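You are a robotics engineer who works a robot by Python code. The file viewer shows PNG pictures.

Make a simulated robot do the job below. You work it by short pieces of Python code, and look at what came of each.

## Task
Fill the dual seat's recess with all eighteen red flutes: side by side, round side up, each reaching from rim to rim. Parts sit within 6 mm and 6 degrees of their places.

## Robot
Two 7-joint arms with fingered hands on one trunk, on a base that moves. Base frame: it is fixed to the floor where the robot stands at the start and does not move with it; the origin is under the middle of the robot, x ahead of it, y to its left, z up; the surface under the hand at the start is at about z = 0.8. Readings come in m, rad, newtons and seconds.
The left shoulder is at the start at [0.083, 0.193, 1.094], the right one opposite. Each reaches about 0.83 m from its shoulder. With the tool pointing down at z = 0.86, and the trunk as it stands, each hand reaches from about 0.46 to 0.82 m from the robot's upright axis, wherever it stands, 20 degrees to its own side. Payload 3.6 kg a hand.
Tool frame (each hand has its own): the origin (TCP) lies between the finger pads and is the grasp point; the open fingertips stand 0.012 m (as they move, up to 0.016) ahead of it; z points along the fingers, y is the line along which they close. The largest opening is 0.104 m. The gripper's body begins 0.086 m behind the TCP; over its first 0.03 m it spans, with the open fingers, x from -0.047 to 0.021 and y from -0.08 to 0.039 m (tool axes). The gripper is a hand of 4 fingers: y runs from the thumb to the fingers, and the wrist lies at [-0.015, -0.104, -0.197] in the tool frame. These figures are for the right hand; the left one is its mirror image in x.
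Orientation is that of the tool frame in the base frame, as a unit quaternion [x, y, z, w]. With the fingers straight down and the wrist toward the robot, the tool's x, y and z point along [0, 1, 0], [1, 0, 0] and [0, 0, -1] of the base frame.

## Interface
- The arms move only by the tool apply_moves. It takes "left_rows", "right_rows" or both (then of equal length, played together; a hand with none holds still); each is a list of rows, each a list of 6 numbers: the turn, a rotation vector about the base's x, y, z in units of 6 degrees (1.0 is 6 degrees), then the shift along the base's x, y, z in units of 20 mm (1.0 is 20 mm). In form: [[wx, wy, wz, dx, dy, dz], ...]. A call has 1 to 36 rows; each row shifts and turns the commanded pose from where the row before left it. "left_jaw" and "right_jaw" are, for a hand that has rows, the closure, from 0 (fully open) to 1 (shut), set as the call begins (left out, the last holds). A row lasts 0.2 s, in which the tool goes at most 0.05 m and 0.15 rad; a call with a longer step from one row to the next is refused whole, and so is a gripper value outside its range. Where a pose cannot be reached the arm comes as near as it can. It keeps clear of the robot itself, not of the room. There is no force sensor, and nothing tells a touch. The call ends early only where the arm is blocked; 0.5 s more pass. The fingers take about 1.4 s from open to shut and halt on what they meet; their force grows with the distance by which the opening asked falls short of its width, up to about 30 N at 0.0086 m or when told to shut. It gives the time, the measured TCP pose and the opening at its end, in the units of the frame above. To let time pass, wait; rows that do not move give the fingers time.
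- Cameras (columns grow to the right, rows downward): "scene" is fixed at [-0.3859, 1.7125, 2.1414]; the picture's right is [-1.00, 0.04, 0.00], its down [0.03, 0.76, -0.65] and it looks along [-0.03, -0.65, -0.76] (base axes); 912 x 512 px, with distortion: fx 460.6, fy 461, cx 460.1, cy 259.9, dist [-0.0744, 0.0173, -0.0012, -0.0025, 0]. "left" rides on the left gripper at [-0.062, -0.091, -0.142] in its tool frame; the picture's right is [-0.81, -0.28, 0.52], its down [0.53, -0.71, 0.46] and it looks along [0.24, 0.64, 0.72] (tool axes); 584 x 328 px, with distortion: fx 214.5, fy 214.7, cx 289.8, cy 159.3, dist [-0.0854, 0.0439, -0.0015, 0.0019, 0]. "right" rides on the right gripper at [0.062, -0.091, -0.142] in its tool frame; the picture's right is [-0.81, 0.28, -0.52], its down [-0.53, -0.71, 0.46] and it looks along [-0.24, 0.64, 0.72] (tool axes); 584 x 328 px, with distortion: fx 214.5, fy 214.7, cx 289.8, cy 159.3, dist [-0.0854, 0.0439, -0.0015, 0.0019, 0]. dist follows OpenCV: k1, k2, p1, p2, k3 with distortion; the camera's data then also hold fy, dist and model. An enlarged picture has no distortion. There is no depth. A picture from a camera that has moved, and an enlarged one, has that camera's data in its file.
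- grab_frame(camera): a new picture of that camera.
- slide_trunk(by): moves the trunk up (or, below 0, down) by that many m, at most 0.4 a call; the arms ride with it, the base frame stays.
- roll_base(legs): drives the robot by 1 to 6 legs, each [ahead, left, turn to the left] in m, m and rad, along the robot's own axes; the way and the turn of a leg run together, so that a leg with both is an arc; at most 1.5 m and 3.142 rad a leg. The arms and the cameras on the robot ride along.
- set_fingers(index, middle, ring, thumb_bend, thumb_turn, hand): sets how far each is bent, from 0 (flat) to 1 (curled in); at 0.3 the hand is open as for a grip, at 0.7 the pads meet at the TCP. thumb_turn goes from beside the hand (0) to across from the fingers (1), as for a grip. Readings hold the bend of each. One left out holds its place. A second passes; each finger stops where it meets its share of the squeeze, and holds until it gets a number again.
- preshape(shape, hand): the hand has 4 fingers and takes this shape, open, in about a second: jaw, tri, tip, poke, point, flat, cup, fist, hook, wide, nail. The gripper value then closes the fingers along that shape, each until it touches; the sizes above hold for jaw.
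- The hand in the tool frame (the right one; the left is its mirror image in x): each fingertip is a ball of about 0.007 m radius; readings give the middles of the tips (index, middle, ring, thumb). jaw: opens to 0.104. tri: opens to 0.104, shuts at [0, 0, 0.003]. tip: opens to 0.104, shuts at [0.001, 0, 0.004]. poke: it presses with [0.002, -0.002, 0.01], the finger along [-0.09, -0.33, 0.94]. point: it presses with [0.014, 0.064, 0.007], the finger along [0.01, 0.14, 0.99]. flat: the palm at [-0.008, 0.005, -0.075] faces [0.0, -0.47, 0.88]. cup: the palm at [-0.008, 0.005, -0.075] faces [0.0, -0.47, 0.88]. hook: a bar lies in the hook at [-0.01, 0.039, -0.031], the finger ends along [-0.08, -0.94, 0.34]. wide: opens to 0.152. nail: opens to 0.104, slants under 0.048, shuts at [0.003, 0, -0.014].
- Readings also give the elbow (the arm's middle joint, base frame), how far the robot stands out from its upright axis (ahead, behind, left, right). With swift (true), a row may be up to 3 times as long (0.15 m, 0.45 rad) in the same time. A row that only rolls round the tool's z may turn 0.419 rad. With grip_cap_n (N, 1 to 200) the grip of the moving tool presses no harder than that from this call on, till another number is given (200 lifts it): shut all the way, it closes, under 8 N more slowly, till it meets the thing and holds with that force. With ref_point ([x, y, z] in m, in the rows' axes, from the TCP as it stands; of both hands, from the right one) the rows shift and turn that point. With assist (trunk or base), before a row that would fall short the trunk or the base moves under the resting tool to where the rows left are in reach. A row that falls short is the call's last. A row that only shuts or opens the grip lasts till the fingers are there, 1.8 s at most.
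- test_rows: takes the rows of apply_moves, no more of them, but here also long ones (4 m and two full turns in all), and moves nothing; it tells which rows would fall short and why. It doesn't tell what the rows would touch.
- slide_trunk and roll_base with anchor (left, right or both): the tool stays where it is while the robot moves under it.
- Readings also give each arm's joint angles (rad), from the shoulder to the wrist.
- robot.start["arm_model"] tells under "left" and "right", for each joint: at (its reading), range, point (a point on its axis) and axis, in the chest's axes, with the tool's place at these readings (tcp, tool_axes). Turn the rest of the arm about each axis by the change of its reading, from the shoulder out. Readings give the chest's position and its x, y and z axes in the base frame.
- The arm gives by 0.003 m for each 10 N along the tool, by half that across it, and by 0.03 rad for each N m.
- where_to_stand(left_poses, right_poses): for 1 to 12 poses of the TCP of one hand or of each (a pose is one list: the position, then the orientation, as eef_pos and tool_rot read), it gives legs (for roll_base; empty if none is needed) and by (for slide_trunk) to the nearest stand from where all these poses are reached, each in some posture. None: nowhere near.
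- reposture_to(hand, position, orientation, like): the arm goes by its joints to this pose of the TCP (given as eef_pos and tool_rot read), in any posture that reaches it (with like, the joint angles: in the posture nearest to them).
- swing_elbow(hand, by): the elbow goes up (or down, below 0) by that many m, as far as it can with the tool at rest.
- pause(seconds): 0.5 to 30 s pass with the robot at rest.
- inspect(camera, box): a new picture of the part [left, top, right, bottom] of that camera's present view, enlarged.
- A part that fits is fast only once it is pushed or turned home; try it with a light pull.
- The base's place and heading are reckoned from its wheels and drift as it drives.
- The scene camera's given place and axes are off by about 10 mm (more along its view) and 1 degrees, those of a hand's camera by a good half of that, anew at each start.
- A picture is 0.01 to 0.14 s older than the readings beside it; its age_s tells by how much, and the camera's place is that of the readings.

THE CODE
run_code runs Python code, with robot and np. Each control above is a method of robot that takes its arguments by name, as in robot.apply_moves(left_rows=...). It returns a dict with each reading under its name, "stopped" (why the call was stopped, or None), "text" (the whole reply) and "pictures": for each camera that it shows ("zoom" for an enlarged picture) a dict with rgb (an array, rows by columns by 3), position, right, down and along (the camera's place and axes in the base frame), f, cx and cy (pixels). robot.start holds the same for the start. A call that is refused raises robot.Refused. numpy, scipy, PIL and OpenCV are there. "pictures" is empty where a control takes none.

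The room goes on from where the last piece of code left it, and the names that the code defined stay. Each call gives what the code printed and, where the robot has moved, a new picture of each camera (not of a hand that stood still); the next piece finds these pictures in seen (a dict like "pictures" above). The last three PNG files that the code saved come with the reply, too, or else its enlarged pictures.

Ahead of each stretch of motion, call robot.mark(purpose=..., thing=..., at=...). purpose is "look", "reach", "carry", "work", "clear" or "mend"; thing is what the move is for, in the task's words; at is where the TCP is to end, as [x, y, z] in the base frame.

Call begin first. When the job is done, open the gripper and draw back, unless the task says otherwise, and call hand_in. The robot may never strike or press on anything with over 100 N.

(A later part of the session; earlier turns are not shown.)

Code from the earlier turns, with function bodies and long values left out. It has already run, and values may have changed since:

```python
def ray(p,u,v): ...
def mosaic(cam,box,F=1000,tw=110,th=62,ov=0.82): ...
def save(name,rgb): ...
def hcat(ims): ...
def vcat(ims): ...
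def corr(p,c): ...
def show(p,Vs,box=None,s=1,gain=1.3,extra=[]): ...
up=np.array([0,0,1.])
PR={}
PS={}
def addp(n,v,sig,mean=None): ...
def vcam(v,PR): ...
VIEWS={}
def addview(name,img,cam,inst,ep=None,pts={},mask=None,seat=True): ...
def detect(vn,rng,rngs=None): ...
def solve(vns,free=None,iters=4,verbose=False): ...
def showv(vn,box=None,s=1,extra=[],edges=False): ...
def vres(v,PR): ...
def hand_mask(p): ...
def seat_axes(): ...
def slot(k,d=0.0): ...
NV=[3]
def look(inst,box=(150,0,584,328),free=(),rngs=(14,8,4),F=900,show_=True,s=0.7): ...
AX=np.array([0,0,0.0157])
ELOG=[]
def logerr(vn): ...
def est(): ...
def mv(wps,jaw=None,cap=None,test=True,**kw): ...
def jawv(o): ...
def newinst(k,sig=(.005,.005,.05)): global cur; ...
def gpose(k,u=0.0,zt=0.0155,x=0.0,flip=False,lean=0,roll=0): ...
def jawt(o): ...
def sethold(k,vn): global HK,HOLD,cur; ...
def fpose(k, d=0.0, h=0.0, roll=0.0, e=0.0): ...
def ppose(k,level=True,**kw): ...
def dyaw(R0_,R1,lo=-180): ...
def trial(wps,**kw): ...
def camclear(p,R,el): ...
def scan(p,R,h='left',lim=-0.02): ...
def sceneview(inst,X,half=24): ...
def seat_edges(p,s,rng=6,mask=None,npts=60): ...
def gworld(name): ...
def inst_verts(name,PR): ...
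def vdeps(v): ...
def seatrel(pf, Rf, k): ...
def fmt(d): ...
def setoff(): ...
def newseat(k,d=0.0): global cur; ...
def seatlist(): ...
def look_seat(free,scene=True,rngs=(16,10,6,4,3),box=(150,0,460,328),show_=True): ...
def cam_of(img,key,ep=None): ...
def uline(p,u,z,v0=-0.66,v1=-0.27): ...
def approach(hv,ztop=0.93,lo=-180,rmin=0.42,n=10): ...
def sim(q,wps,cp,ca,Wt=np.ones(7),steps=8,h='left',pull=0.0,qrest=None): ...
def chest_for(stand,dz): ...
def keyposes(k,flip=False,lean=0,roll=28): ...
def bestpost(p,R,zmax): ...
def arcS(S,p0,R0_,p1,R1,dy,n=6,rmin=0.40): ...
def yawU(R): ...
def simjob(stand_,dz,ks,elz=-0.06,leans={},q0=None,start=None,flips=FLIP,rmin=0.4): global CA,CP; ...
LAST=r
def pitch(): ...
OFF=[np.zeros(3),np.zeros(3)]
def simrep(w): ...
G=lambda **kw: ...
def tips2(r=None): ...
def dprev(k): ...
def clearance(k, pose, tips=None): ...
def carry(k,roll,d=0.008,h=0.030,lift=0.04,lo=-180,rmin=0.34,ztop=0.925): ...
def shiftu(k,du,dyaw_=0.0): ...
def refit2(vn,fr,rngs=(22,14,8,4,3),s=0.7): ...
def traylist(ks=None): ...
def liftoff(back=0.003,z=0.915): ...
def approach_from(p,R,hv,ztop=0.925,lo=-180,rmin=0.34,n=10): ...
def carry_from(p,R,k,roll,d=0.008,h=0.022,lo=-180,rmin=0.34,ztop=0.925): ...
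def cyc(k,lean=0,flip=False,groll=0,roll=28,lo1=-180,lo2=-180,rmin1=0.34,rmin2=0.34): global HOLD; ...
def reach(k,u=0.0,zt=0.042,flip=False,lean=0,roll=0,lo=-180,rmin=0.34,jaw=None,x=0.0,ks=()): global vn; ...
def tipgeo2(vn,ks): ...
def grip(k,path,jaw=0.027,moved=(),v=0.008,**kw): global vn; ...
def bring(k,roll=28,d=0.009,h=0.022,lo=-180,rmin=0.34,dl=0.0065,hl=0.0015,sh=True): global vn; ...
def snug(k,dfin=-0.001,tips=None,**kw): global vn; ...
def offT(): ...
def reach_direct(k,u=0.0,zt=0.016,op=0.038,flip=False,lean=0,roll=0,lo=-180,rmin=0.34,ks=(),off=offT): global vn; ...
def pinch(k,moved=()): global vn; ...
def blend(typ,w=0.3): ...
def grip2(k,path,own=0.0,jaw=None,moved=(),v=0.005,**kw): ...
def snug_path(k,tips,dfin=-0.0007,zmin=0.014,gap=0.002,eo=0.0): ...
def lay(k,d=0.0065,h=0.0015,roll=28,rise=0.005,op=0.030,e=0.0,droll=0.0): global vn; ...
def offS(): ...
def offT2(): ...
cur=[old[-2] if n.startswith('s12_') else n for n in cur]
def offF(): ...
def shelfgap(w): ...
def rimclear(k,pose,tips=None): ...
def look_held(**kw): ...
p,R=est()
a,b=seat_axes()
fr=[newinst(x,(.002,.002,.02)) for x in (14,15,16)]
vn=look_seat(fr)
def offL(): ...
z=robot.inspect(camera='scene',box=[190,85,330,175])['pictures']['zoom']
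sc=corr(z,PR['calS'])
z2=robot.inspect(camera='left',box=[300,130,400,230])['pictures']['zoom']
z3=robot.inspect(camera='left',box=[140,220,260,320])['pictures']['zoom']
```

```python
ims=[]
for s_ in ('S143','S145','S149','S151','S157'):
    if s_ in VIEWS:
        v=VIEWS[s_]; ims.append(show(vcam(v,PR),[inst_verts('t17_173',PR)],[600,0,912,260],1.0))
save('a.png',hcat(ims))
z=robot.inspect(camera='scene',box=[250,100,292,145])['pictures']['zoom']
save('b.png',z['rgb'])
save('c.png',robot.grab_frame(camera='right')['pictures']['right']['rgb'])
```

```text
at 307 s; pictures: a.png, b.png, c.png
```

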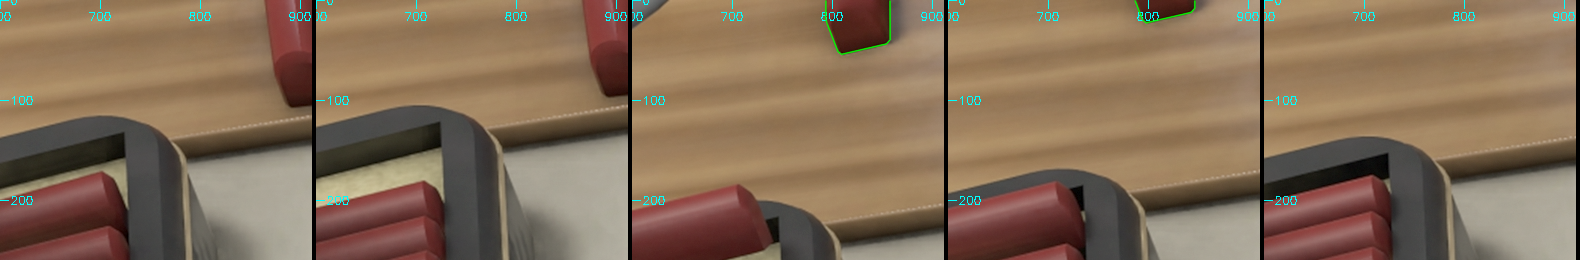

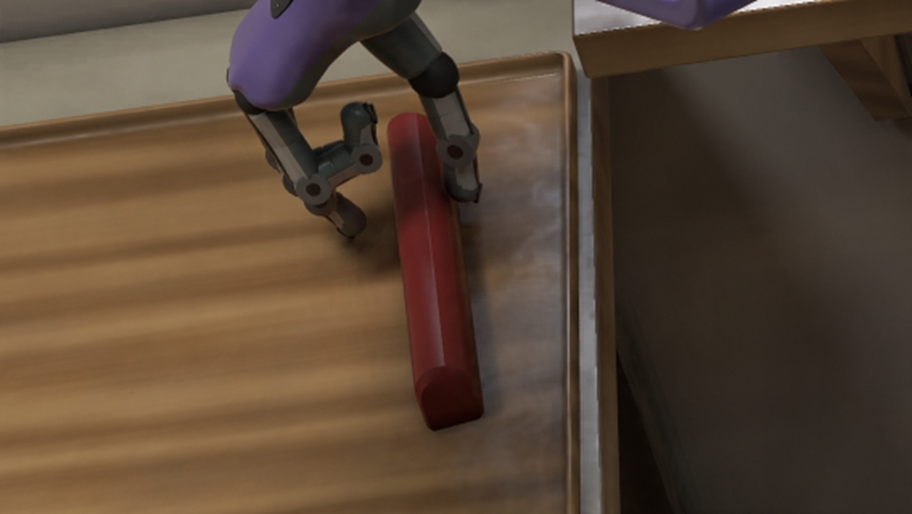

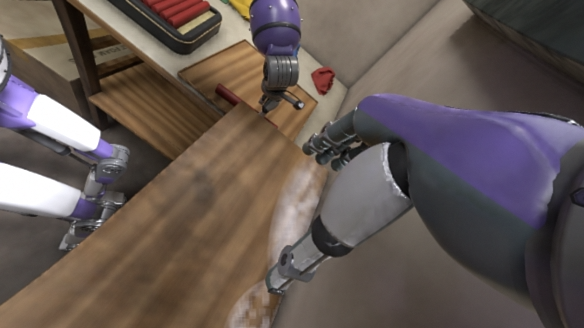

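```python
f=PR['t17_173'].copy()
sc=corr(robot.start['pictures']['scene'],PR['calS'])
zc=corr(z,PR['calS'])
def onplane(c,u,v,zz):
    o,d=ray(c,u,v); return o+d*(zz-o[2])/d[2]
e1=onplane(zc,457,424,PR['ztray'][0]); e2=onplane(zc,409,115,PR['ztray'][0]+0.027)
print(e1,e2,np.linalg.norm((e1-e2)[:2]))
dv=(e1-e2)[:2]; f[:2]=e1[:2]-dv/np.linalg.norm(dv)*0.113; f[2]=np.arctan2(dv[1],dv[0])-np.pi/2
n=newinst(17); addp(n,f,(.008,.008,.08))
sv='S%d'%NV[0];NV[0]+=1; addview(sv,z,'S',[n])
v=VIEWS[vn]; v['inst']=list(cur); PR[v['dn']]=np.zeros(6); PS[v['dn']]=(np.zeros(6),np.array([.002]*3+[.004]*3))
for rng in (30,20,12,8,4,3):
    detect(vn,rng); detect(sv,min(rng,10)); SD=solve([vn,sv],free=[v['dn'],n],iters=2)
print([(len(vres(VIEWS[a],PR)),np.median(np.abs(vres(VIEWS[a],PR))).round(2)) for a in (vn,sv)])
ELOG.pop(); logerr(vn); setoff(); traylist(); tipgeo2(vn,[17])
save('a.png',hcat([showv(vn,s=0.6),showv(sv,[250,0,700,514],s=1.4)]))
sv2=sceneview([a for a in cur if a[0]=='s'],np.r_[PR['seat'][:2],0.87],half=48)
save('b.png',showv(sv2,[200,0,712,514],s=2))
```

```text
[ 0.48786798 -0.26785268  0.80679919] [ 0.54815134 -0.48245328  0.83379919] 0.22290693246623167
[(97, np.float64(0.13)), (62, np.float64(0.14))]
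  true-cmd mm [-2.2  2.  -0.1] deg [-0.01  0.16 -0.11]
17:(0.4317,-0.4742,15.8)
   t17_319 index/thumb (across,along,up) [[35.1, -50.9, -4.5], [-19.2, -48.0, 5.1]]
at 307 s; pictures: a.png, b.png
```

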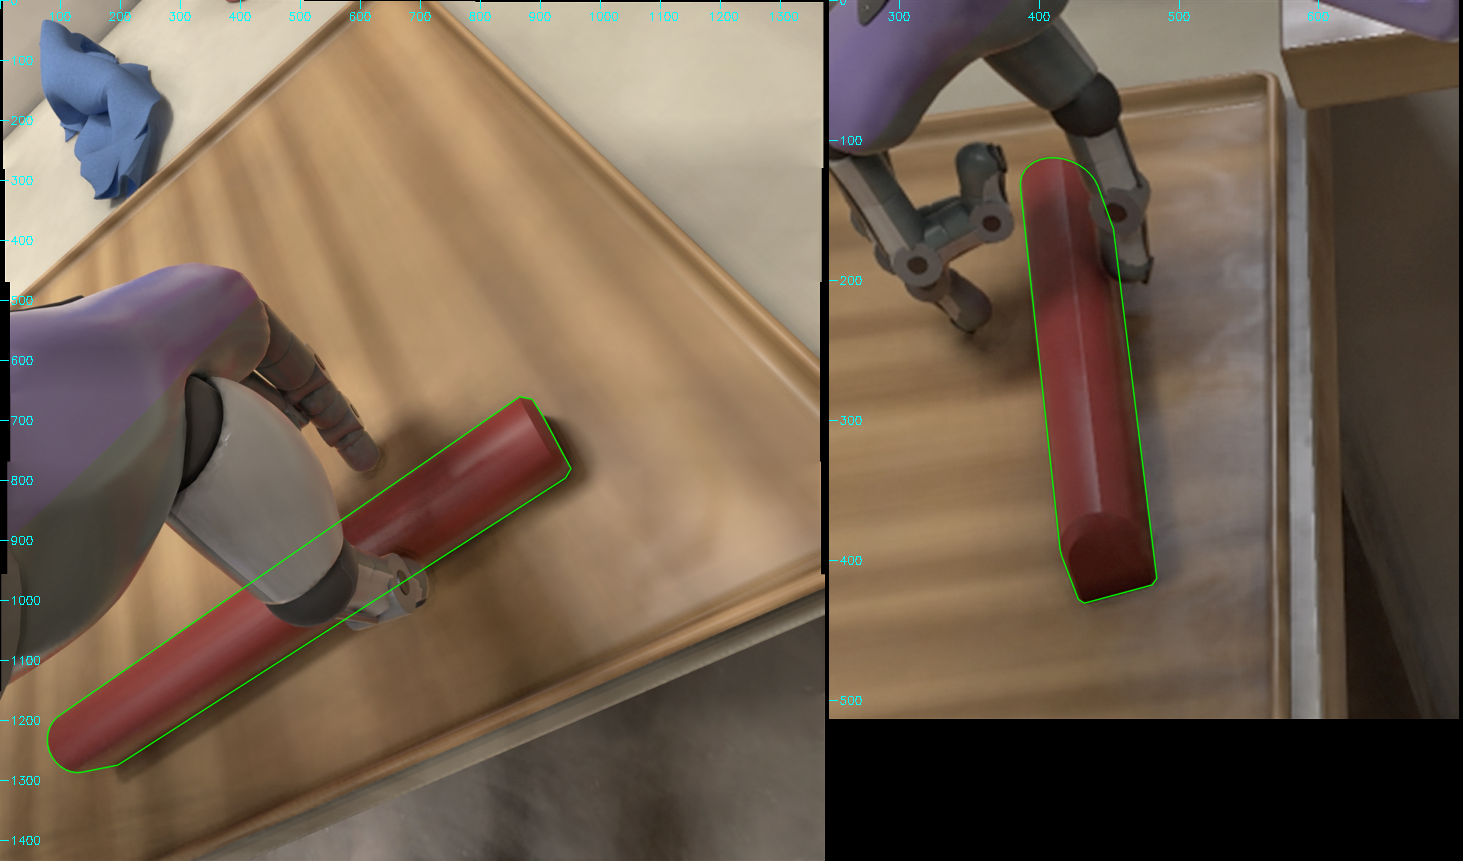

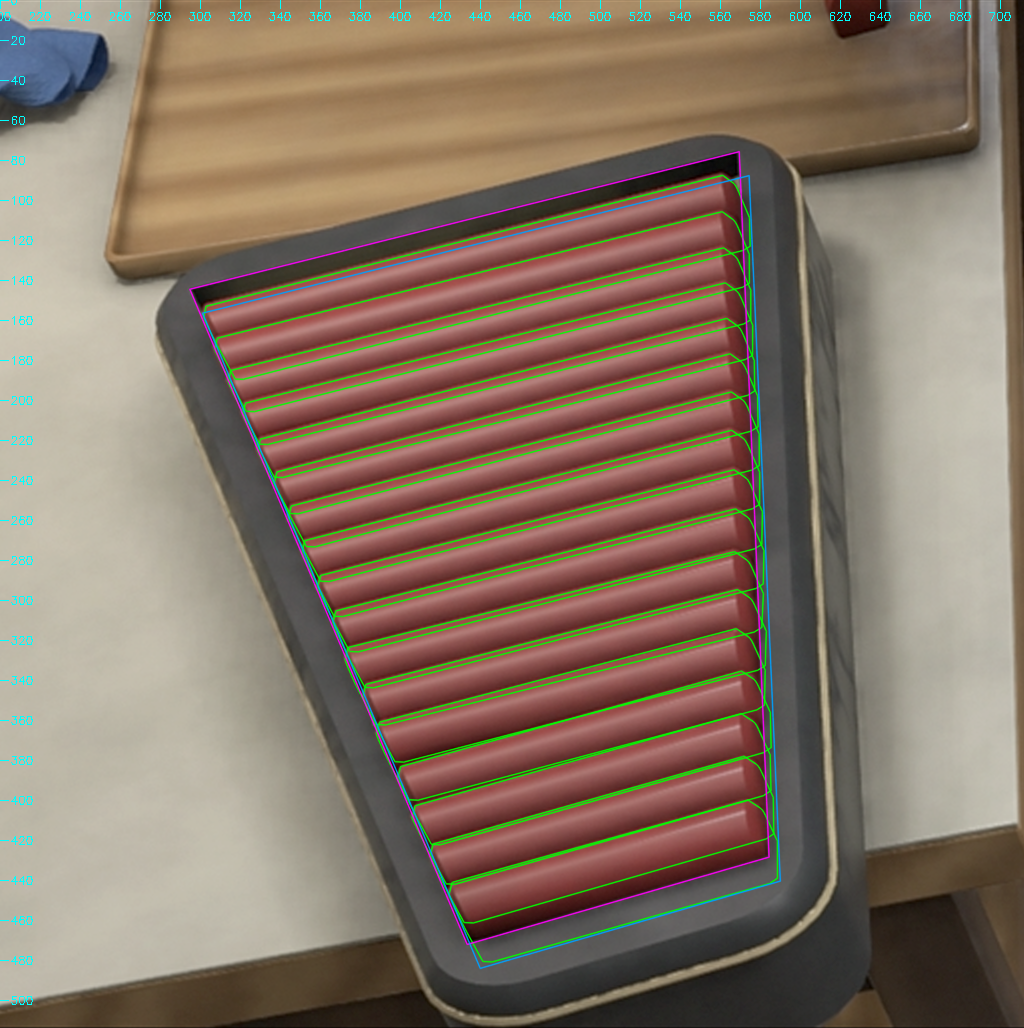

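```python
g=gpose(17,zt=0.0163,roll=8); p,R=est()
mid=gpose(17,zt=0.0175,roll=8,x=-0.038,u=0.001)
print((mid[0]-p).round(4),(g[0]-p).round(4))
robot.mark(purpose='mend',thing='red flute 18 of 18, which shifted on the tray',at=g[0].round(3).tolist())
blend([-1.6,1.4,-0.2],0.5)
mv([mid,g],v=0.012,ramp=1.5,round_=0.4)
n=newinst(17,(.002,.002,.02))
vn=look(cur,box=(150,0,460,328),free=[n],rngs=(22,14,8,4)); logerr(vn); setoff()
tipgeo2(vn,[17]); traylist()
```

```text
[-0.0099  0.0099  0.0005] [-0.0212  0.0462 -0.0007]
t 308.8 stopped None left [ 0.52   -0.3763  0.8271] yaw 16.03 z [-0.131 -0.044 -0.99 ] open 0.0368 q [1.806, 0.614, -1.977, 1.936, 0.915, -1.562, 2.52] chest [0.1206, -0.2155, 1.2272]
  read-target mm [-0.4 -0.7  1.2] deg [-0.32 -0.18  0.25] rows 6
L161 n 129 med 0.09 true-read mm [0.6 1.3 0.2] deg [ 0.07 -0.06 -0.02] sd [1.4 1.4 0.9]
  true-cmd mm [-1.7  2.2  1.2] deg [-0.27 -0.08  0.12]
   t17_320 index/thumb (across,along,up) [[27.7, 1.9, -3.6], [-26.7, 1.3, 5.7]]
17:(0.4317,-0.4747,15.9)
at 309 s; pictures: scene, left, a.png
```

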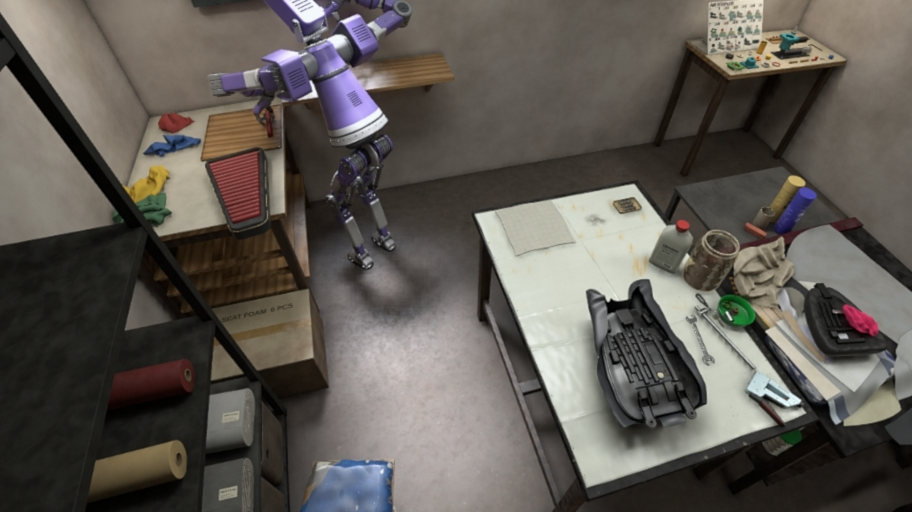

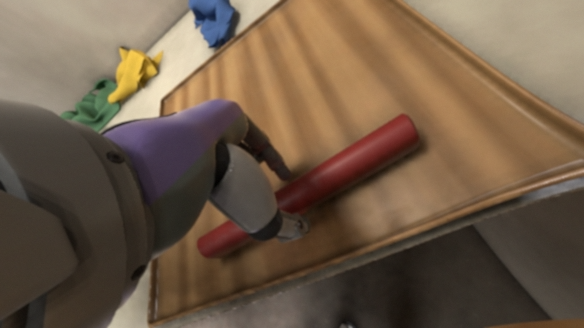

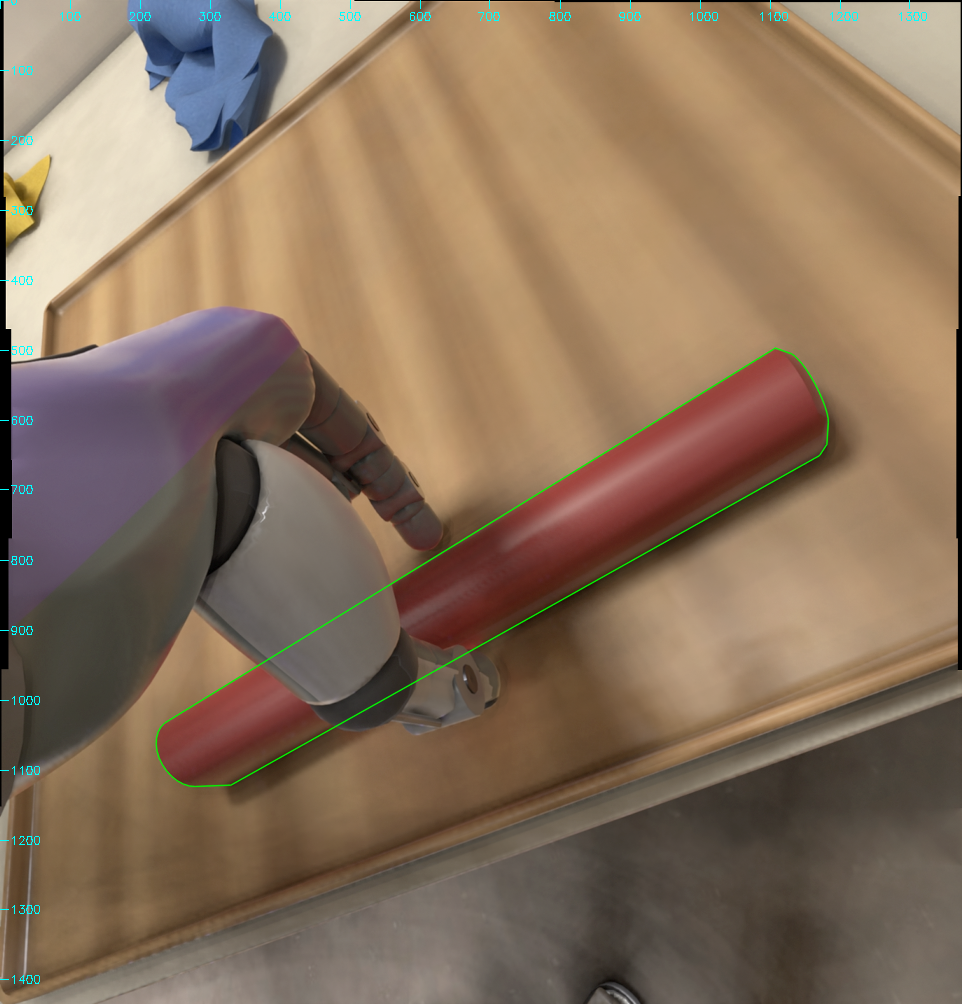

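```python
pinch(17)
sethold(17,vn)
def gapclear(k,pf,Rf):
    # flute section against the end rim and the previous flute, mm
    a,b=seat_axes(); s=PR['seat']; W,hs=PR['shape'][0],PR['shape'][1]
    zz=np.linspace(0,hs,12); th=np.linspace(0,np.pi,25)
    sec=np.vstack([np.c_[np.full(12,W/2),zz],np.c_[np.full(12,-W/2),zz],np.c_[W/2*np.cos(th),hs+W/2*np.sin(th)],np.c_[np.linspace(-W/2,W/2,12),np.zeros(12)]])
    X=pf+np.outer(sec[:,0],Rf[:,0])+np.outer(sec[:,1]-AX[2],Rf[:,2])-slot(k); x,z=-X@a,X[:,2]
    xr=s[5]/2-(k-8.5)*pitch(); dx=xr-x; dz=z-s[4]
    c1=np.where((dx<0)&(dz<0),np.maximum(dx,dz),np.hypot(np.maximum(dx,0),np.maximum(dz,0))).min()
    x0=dprev(k-1)-pitch(); c2=(np.hypot(x-x0,np.maximum(0,z-hs))-W/2).min()
    return round(c1*1e3,1),round(c2*1e3,1)
T26=np.array([[0,0.0208,0.004],[0,-0.0216,0.0028]])
for roll in (0,5,8,12):
  for d,h in ((-0.001,0.009),(-0.0015,0.008),(-0.002,0.007)):
    P=ppose(17,d=d,h=h,roll=roll); P2=(P[0]+up*0.002,P[1])
    print(roll,d,h,'rim',rimclear(17,P),rimclear(17,P2,T26),'thumb',clearance(17,P)[1,3],clearance(17,P2,T26)[1,3],'flute',gapclear(17,*fpose(17,d=d,h=h,roll=roll)),'fallen',gapclear(17,*fpose(17,d=d,h=0,roll=roll)))
```

```text
t 310.3 stopped None left [ 0.5202 -0.3763  0.8272] yaw 16.03 z [-0.132 -0.043 -0.99 ] open 0.0179 q [1.806, 0.614, -1.977, 1.934, 0.916, -1.562, 2.519] chest [0.1206, -0.2154, 1.2272]
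[[0.0001, 0.0161, 0.0037], [-0.0002, -0.0206, 0.0031]]
L162 n 133 med 0.11 true-read mm [0.9 0.8 0.3] deg [-0.   -0.13 -0.  ] sd [1.7 1.8 1.2]
  true-cmd mm [-1.2  1.7  1.4] deg [-0.27 -0.06  0.14]
   t17_322 index/thumb (across,along,up) [[18.8, 2.1, -1.4], [-17.4, 1.6, 4.2]]
17:(0.4307,-0.4757,15.7)
hold axis centre mm [-1.9 -2.7  5.4] across [-0.007  0.991 -0.137] along [ 1.     0.006 -0.006] up [-0.005 -0.137 -0.991]
0 -0.001 0.009 rim 4.3 5.4 thumb -3.6 -2.1 flute (np.float64(2.8), np.float64(3.1)) fallen (np.float64(2.8), np.float64(3.1))
0 -0.0015 0.008 rim 3.3 4.4 thumb -4.7 -3.2 flute (np.float64(3.3), np.float64(2.6)) fallen (np.float64(3.3), np.float64(2.6))
0 -0.002 0.007 rim 2.3 3.4 thumb -5.8 -4.3 flute (np.float64(3.8), np.float64(2.1)) fallen (np.float64(3.8), np.float64(2.1))
5 -0.001 0.009 rim 3.7 4.4 thumb -0.4 1.1 flute (np.float64(2.5), np.float64(3.2)) fallen (np.float64(1.7), np.float64(3.2))
5 -0.0015 0.008 rim 2.7 3.4 thumb -1.5 -0.0 flute (np.float64(3.0), np.float64(2.7)) fallen (np.float64(2.2), np.float64(2.7))
5 -0.002 0.007 rim 1.7 2.4 thumb -2.6 -1.1 flute (np.float64(3.3), np.float64(2.2)) fallen (np.float64(2.7), np.float64(2.2))
8 -0.001 0.009 rim 3.3 3.7 thumb 1.5 3.0 flute (np.float64(2.3), np.float64(3.4)) fallen (np.float64(1.0), np.float64(3.4))
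8 -0.0015 0.008 rim 2.3 2.7 thumb 0.4 1.9 flute (np.float64(2.7), np.float64(2.9)) fallen (np.float64(1.5), np.float64(2.9))
8 -0.002 0.007 rim 1.3 1.7 thumb -0.7 0.8 flute (np.float64(3.0), np.float64(2.4)) fallen (np.float64(2.0), np.float64(2.4))
12 -0.001 0.009 rim 2.7 2.8 thumb 4.0 5.6 flute (np.float64(2.0), np.float64(3.7)) fallen (np.float64(0.1), np.float64(3.7))
12 -0.0015 0.008 rim 1.7 1.8 thumb 2.9 4.5 flute (np.float64(2.3), np.float64(3.2)) fallen (np.float64(0.6), np.float64(3.2))
12 -0.002 0.007 rim 0.7 0.8 thumb 1.8 3.4 flute (np.float64(2.6), np.float64(2.7)) fallen (np.float64(1.1), np.float64(2.7))
at 310 s; pictures: scene, left, a.png
```

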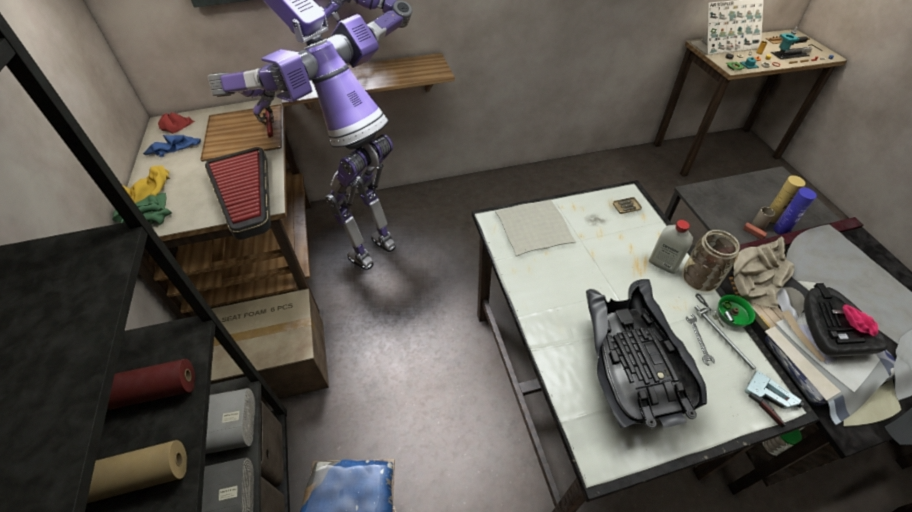

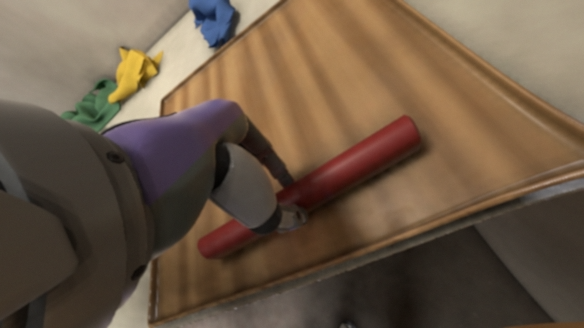

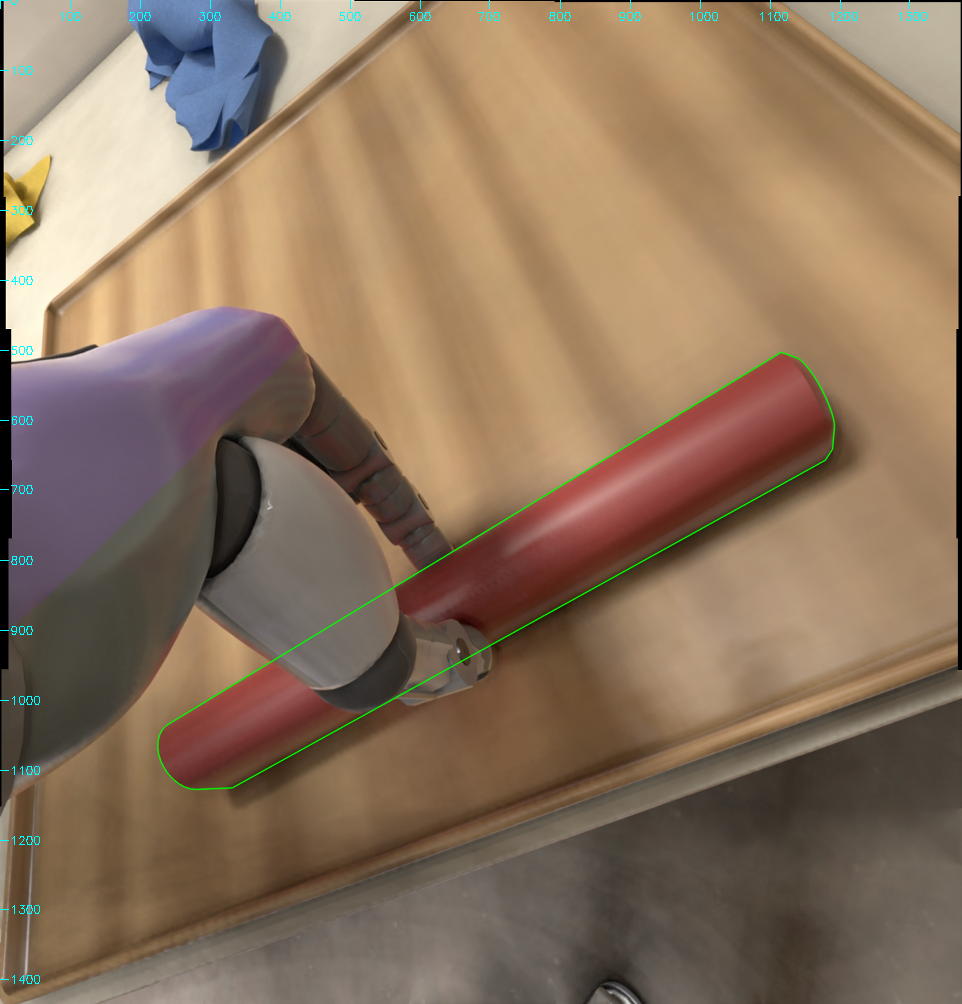

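```python
OFF[0]=np.array([-1.0,1.5,-0.3])/1000; OFF[1]=np.radians([-0.3,0.4,-0.05])
bring(17,roll=10,d=-0.0013,h=0.019,dl=-0.0015,hl=0.0085,sh=False)
```

```text
sim: err 0.000 minmargin 0.31 cam 0.087 elz 1.19 | end m 0.44 cam 0.089 [ 2.1   1.97 -2.02  2.07  1.48 -0.98 -0.34]
t 314.5 stopped None left [ 0.5923 -0.0438  0.891 ] yaw -67.73 z [-0.116  0.281 -0.953] open 0.0179 q [2.087, 1.976, -2.016, 2.089, 1.47, -0.97, -0.328] chest [0.1208, -0.2155, 1.2269]
  read-target mm [-2.2 -0.5 -0.8] deg [-0.07 -0.25  0.08] rows 19
L163 n,med [(410, 0.26), (331, 0.27)] sd [0.3 0.3 0.1]
  true-cmd mm [-2.3  0.7 -2.2] deg [0.16 0.3  0.2 ]
hold axis centre mm [-1.5 -2.4  5.7] across [-0.005  0.991 -0.137] along [ 1.     0.003 -0.013] up [-0.012 -0.137 -0.991]
  in seat: d=-0.8 h=16.7 e=-1.0 roll=9.8 pitch=0.4 yaw=0.3
[[ 19.1  21.1  14.1  28.8]
 [-13.5  33.8  25.8   2.9]]
at 315 s; pictures: scene, left, a.png
```

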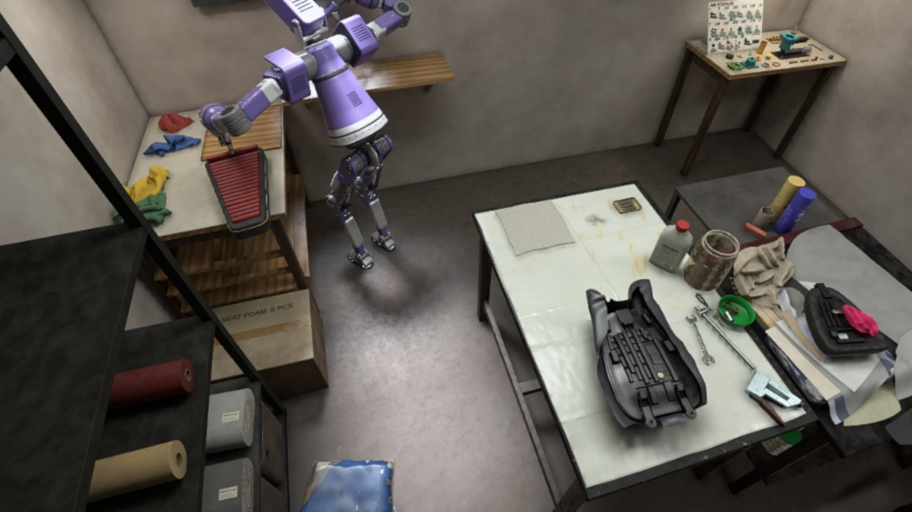

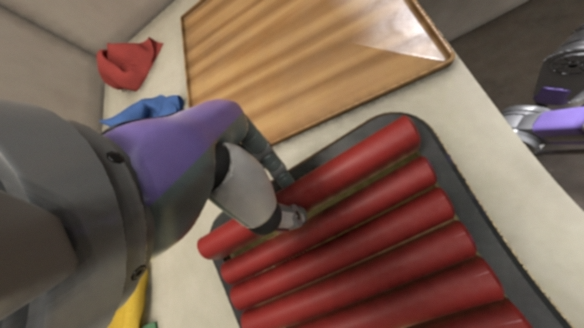

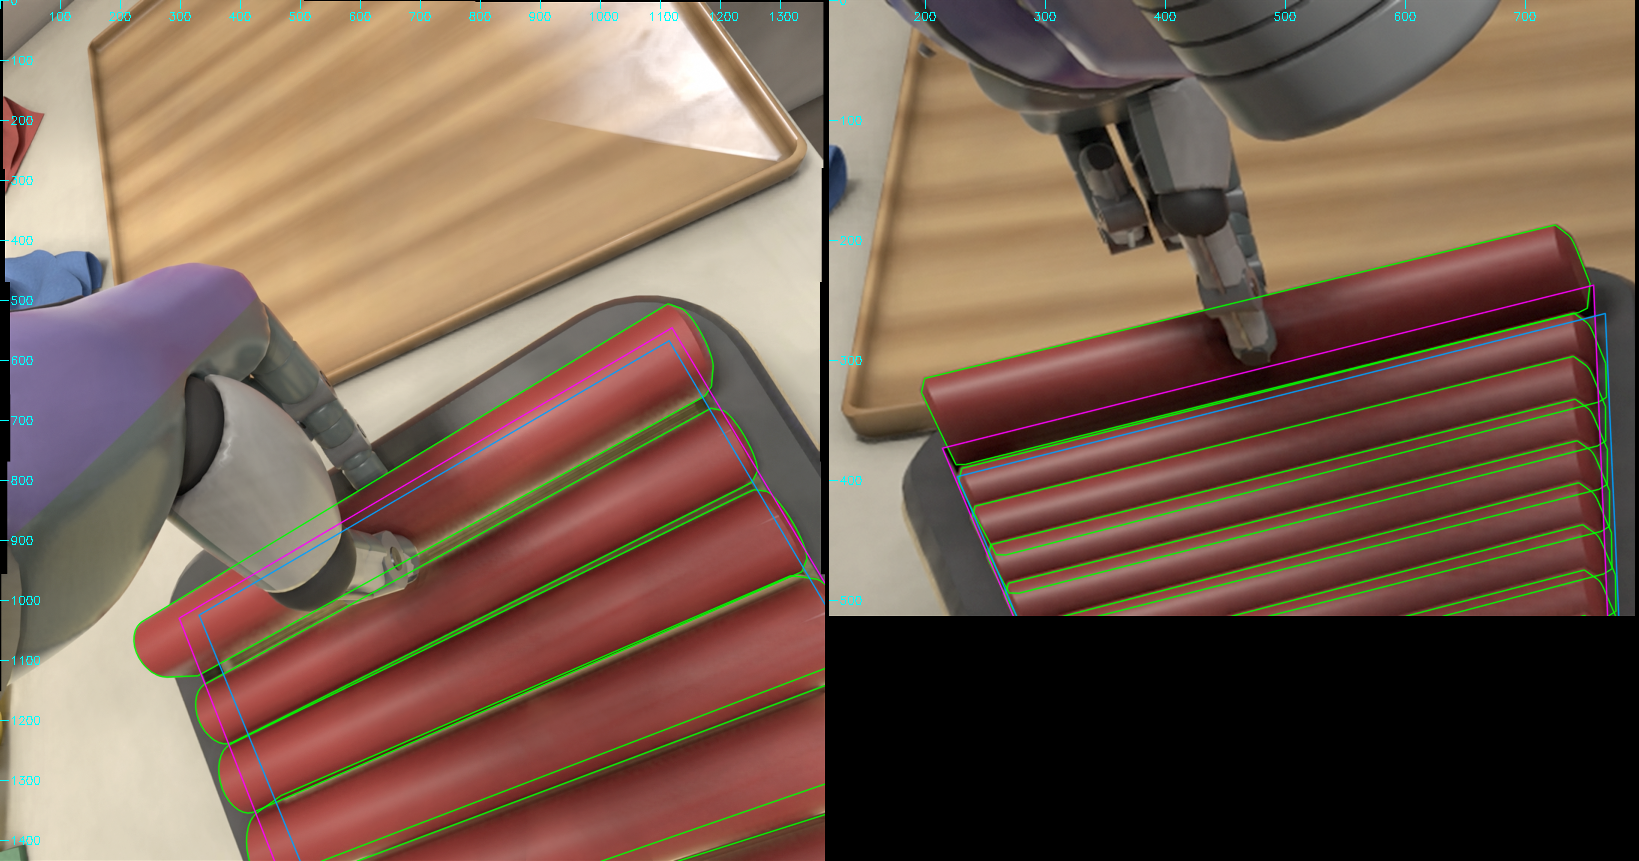

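```python
blend([-1.2,1.1,-0.8],0.65)
mv([ppose(17,d=-0.0014,h=0.0145,roll=10),ppose(17,d=-0.0015,h=0.0082,roll=10)],v=0.004,ramp=1)
vn=look_held(sig=(.0004,.015)); setoff()
pf,Rf=gworld([n for n in VIEWS[vn]['inst'] if n[0]=='g'][0])
print(rimclear(17,est()),clearance(17,est()).tolist(),gapclear(17,pf,Rf))
```

```text
t 315.5 stopped None left [ 0.5924 -0.0428  0.8823] yaw -68.36 z [-0.121  0.285 -0.951] open 0.018 q [2.08, 1.962, -2.035, 2.063, 1.482, -0.949, -0.353] chest [0.1208, -0.2155, 1.2269]
  read-target mm [-1.7  0.4  0.9] deg [ 0.22 -0.17 -0.4 ] rows 4
L165 n,med [(402, 0.24), (341, 0.33)] sd [0.3 0.3 0.1]
  true-cmd mm [-1.6  1.7 -0.8] deg [ 0.28  0.49 -0.05]
hold axis centre mm [-1.5 -2.3  5.7] across [-0.013  0.99  -0.138] along [ 1.     0.011 -0.014] up [-0.013 -0.138 -0.99 ]
  in seat: d=-2.1 h=9.1 e=0.5 roll=10.1 pitch=-0.2 yaw=-0.7
2.3 [[18.3, 21.7, 14.7, 28.1], [-14.2, 34.5, 26.5, 3.0]] (np.float64(3.3), np.float64(2.3))
at 316 s; pictures: scene, left, a.png
```

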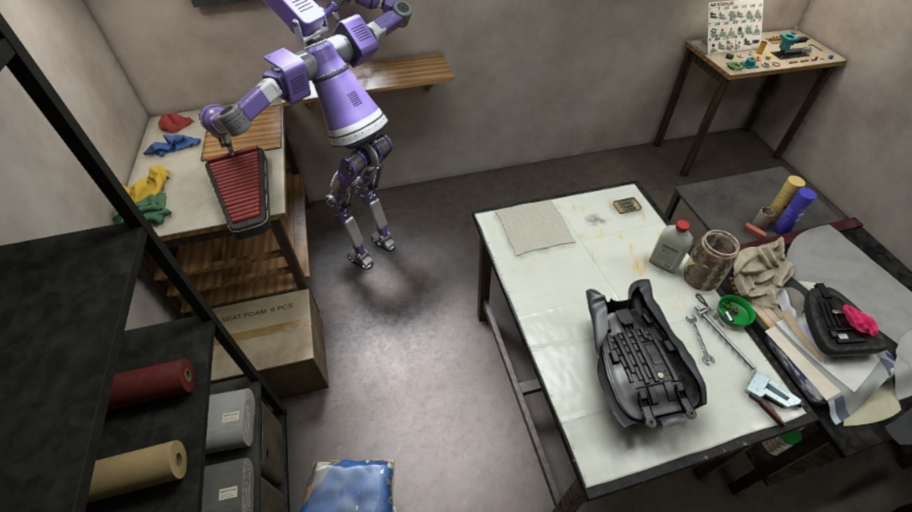

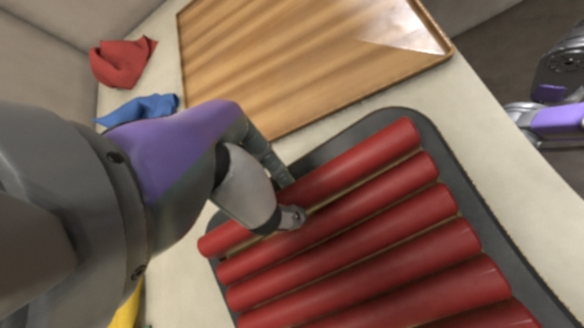

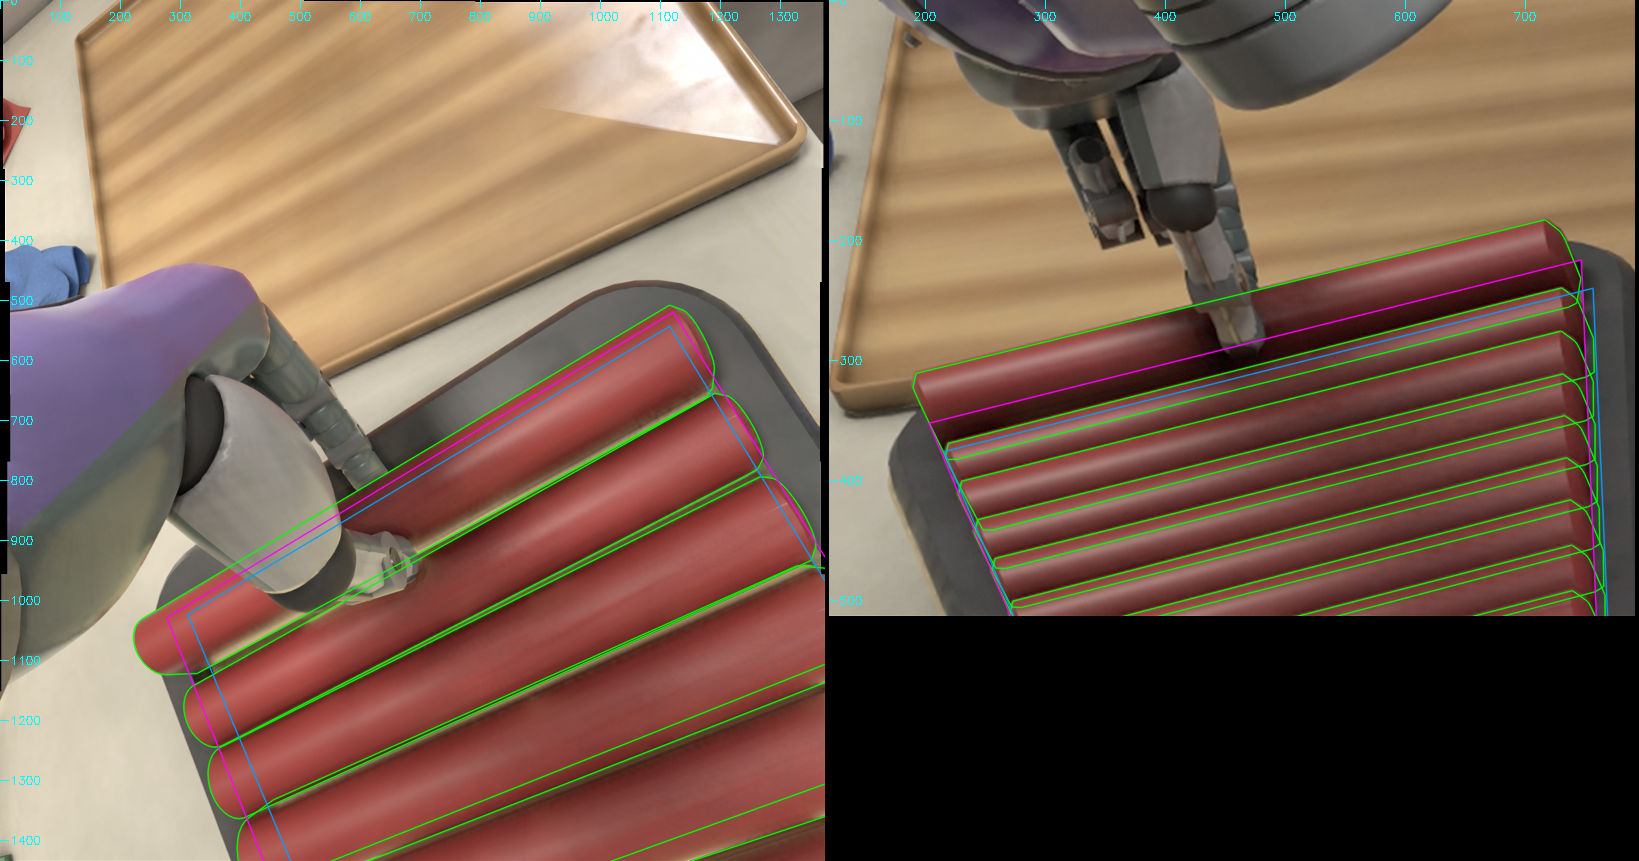

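```python
p,R=est()
mv([(p+up*0.001-seat_axes()[0]*0.0004,R)],jaw=jawv(0.028),n=1)
print(tips2().round(4).tolist())
n=newseat(17,-0.001)
vn=look_seat([newinst(15,(.002,.002,.02)),newinst(16,(.002,.002,.02)),n]); setoff()
```

```text
t 316.2 stopped None left [ 0.5924 -0.0429  0.8825] yaw -68.36 z [-0.121  0.283 -0.952] open 0.0206 q [2.08, 1.962, -2.035, 2.065, 1.482, -0.949, -0.353] chest [0.1207, -0.2155, 1.2269]
  read-target mm [-2.1 -0.3 -0.8] deg [-0.02 -0.38 -0.14] rows 1
[[-0.0009, 0.0173, 0.0054], [-0.0004, -0.0213, 0.0025]]
L167 n,med [(448, 0.2), (363, 0.33)]
  true-cmd mm [-1.7  1.8 -1.5] deg [ 0.17  0.41 -0.02]
0:(d-0.8 e-0.4 y-0.7) 1:(d-1.2 e0.3 y-0.1) 2:(d-1.8 e0.7 y0.1) 3:(d-2.3 e0.0 y0.1) 4:(d0.2 e1.5 y-1.3) 5:(d-1.0 e0.6 y-1.7) 6:(d-1.9 e1.4 y-2.3) 7:(d-1.6 e0.1 y-1.3) 8:(d-2.0 e0.1 y-1.1) 9:(d-2.0 e0.3 y-0.6) 10:(d-2.4 e-0.3 y-0.4) 11:(d-2.4 e-0.4 y-0.0) 12:(d-3.2 e0.4 y-0.0) 13:(d-2.6 e0.6 y-0.6) 14:(d-3.0 e0.7 y-0.6) 15:(d-2.9 e0.6 y-0.3) 16:(d-2.4 e-0.4 y0.2) 17:(d-1.1 e0.5 y-0.3)
at 316 s; pictures: scene, left, a.png
```

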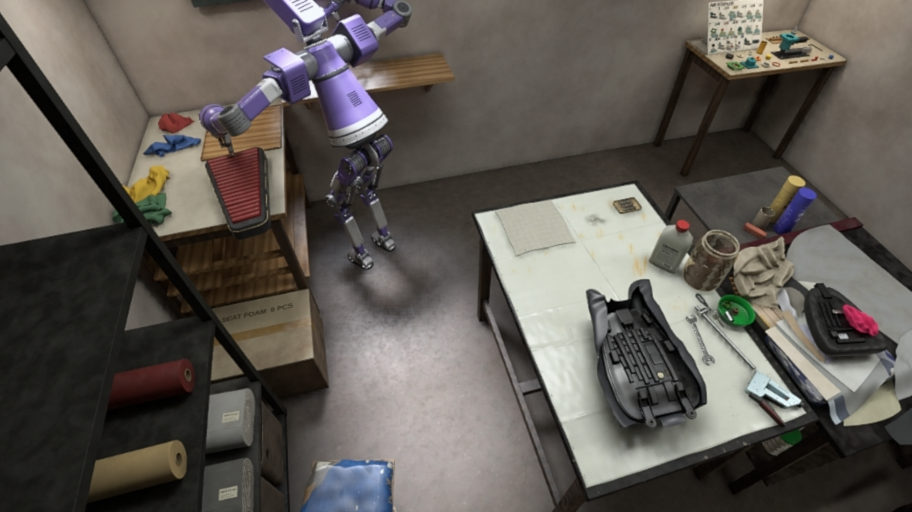

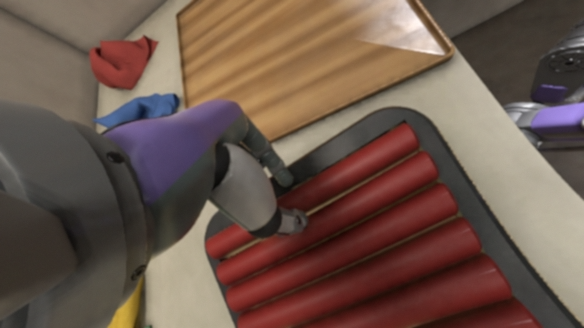

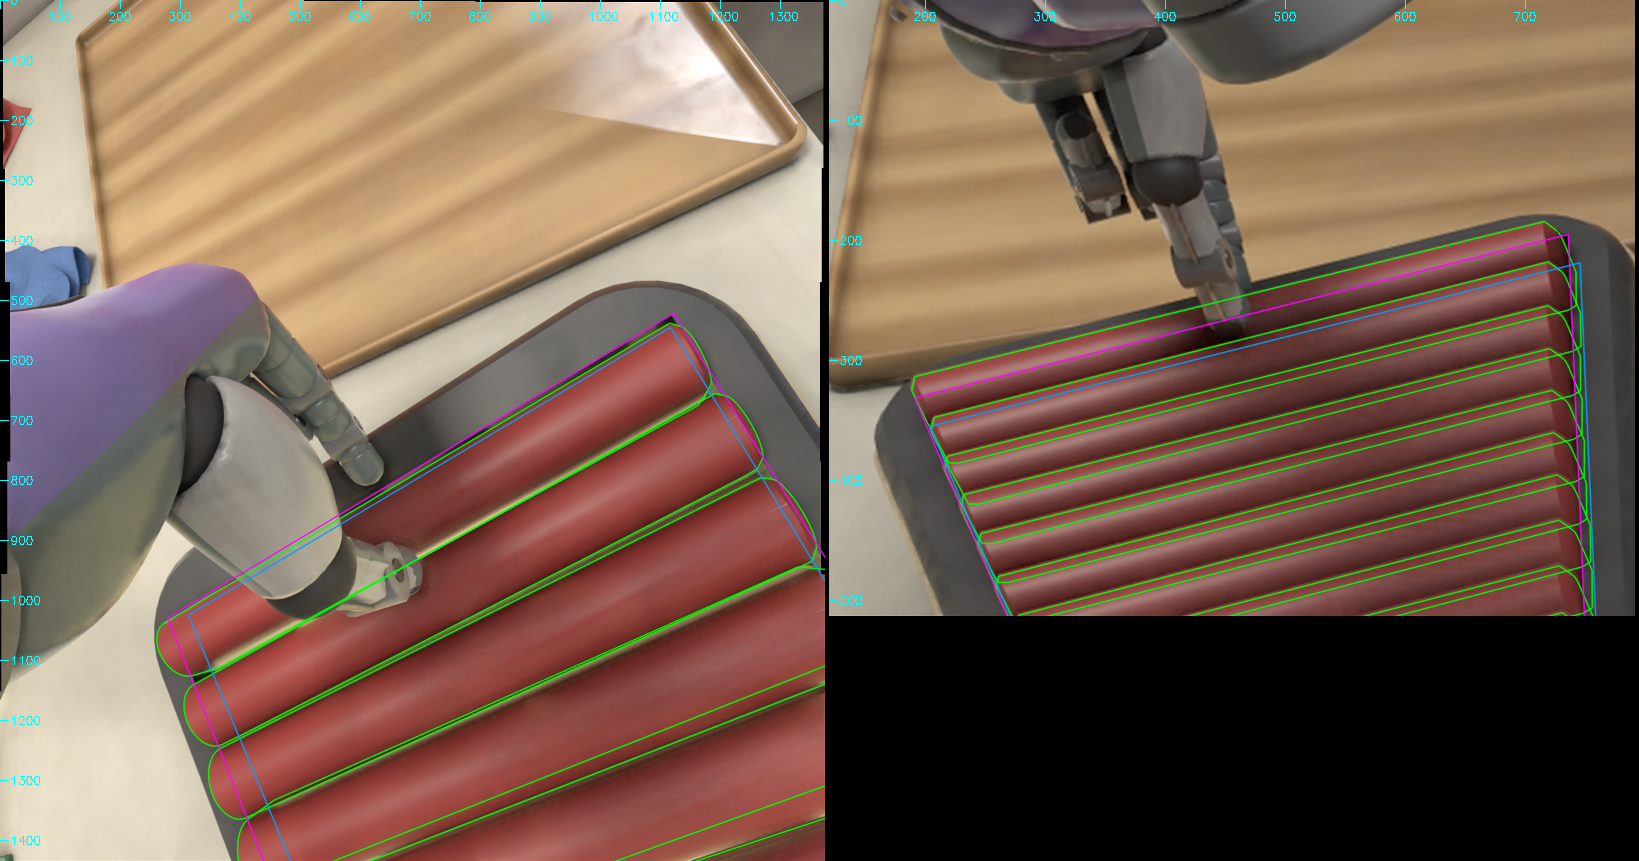

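```python
p,R=est(); a,b=seat_axes()
tgt=p+up*0.06-a*0.005
robot.mark(purpose='clear',thing='red flute 18 of 18',at=tgt.round(3).tolist())
mv([(tgt,R)],v=0.022,ramp=1.5)
fr=[newinst(x,(.003,.003,.03)) for x in range(18)]
vn='L%d'%NV[0];NV[0]+=1
im=mosaic('left',[150,0,584,328],F=900); im['rd']=dict(LAST)
addview(vn,im,'L',cur,mask=hand_mask(im)); v=VIEWS[vn]; PS[v['dn']]=(np.zeros(6),np.array([.0012]*3+[.0025]*3))
svs=[sceneview(list(cur),slot(x)+up*0.02) for x in (2,8,14)]
for rng in (8,5,4,3):
    for s_ in [vn]+svs: detect(s_,rng)
    SD=solve([vn]+svs,free=[v['dn']]+fr,iters=2)
print([(len(vres(VIEWS[s_],PR)),np.median(np.abs(vres(VIEWS[s_],PR))).round(2)) for s_ in [vn]+svs]); logerr(vn); setoff(); seatlist()
print([(SD[n][:2]*1e3).round(1).tolist() for n in fr])
save('a.png',showv(vn,s=0.6))
save('b.png',vcat([showv(s_,[120,0,792,514],s=1.2) for s_ in svs[::-1]]))
save('c.png',robot.inspect(camera='scene',box=[165,145,315,235])['pictures']['zoom']['rgb'])
```

```text
t 317.7 stopped None left [ 0.5951 -0.0457  0.9434] yaw -68.36 z [-0.12   0.281 -0.952] open 0.0312 q [2.122, 1.998, -1.859, 2.119, 1.555, -1.154, -0.333] chest [0.1216, -0.2154, 1.2272]
  read-target mm [-1.2  1.4  0.8] deg [-0.02 -0.33 -0.18] rows 5
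[(595, np.float64(0.16)), (349, np.float64(0.11)), (577, np.float64(0.14)), (496, np.float64(0.14))]
  true-cmd mm [-0.7  1.7 -1.7] deg [ 0.13  0.19 -0.14]
0:(d-0.9 e-0.1 y-0.1) 1:(d-1.4 e0.2 y-0.1) 2:(d-2.0 e0.5 y-0.0) 3:(d-2.2 e-0.1 y0.1) 4:(d0.4 e1.7 y-1.3) 5:(d-0.5 e0.5 y-1.8) 6:(d-1.0 e1.3 y-1.7) 7:(d-0.9 e0.3 y-1.2) 8:(d-1.4 e0.4 y-1.2) 9:(d-1.2 e0.6 y-0.6) 10:(d-1.5 e0.1 y-0.3) 11:(d-1.6 e0.1 y0.0) 12:(d-2.2 e0.8 y-0.0) 13:(d-1.7 e1.1 y-0.7) 14:(d-2.3 e1.3 y-0.7) 15:(d-2.9 e1.1 y-0.4) 16:(d-2.3 e0.1 y0.0) 17:(d-0.3 e1.0 y-0.7)
[[0.2, 0.3], [0.2, 0.2], [0.2, 0.2], [0.1, 0.2], [0.1, 0.2], [0.1, 0.2], [0.1, 0.2], [0.1, 0.2], [0.1, 0.2], [0.1, 0.2], [0.1, 0.2], [0.1, 0.2], [0.1, 0.1], [0.1, 0.1], [0.1, 0.1], [0.1, 0.1], [0.1, 0.1], [0.1, 0.1]]
at 318 s; pictures: scene, left, a.png, b.png, c.png
```

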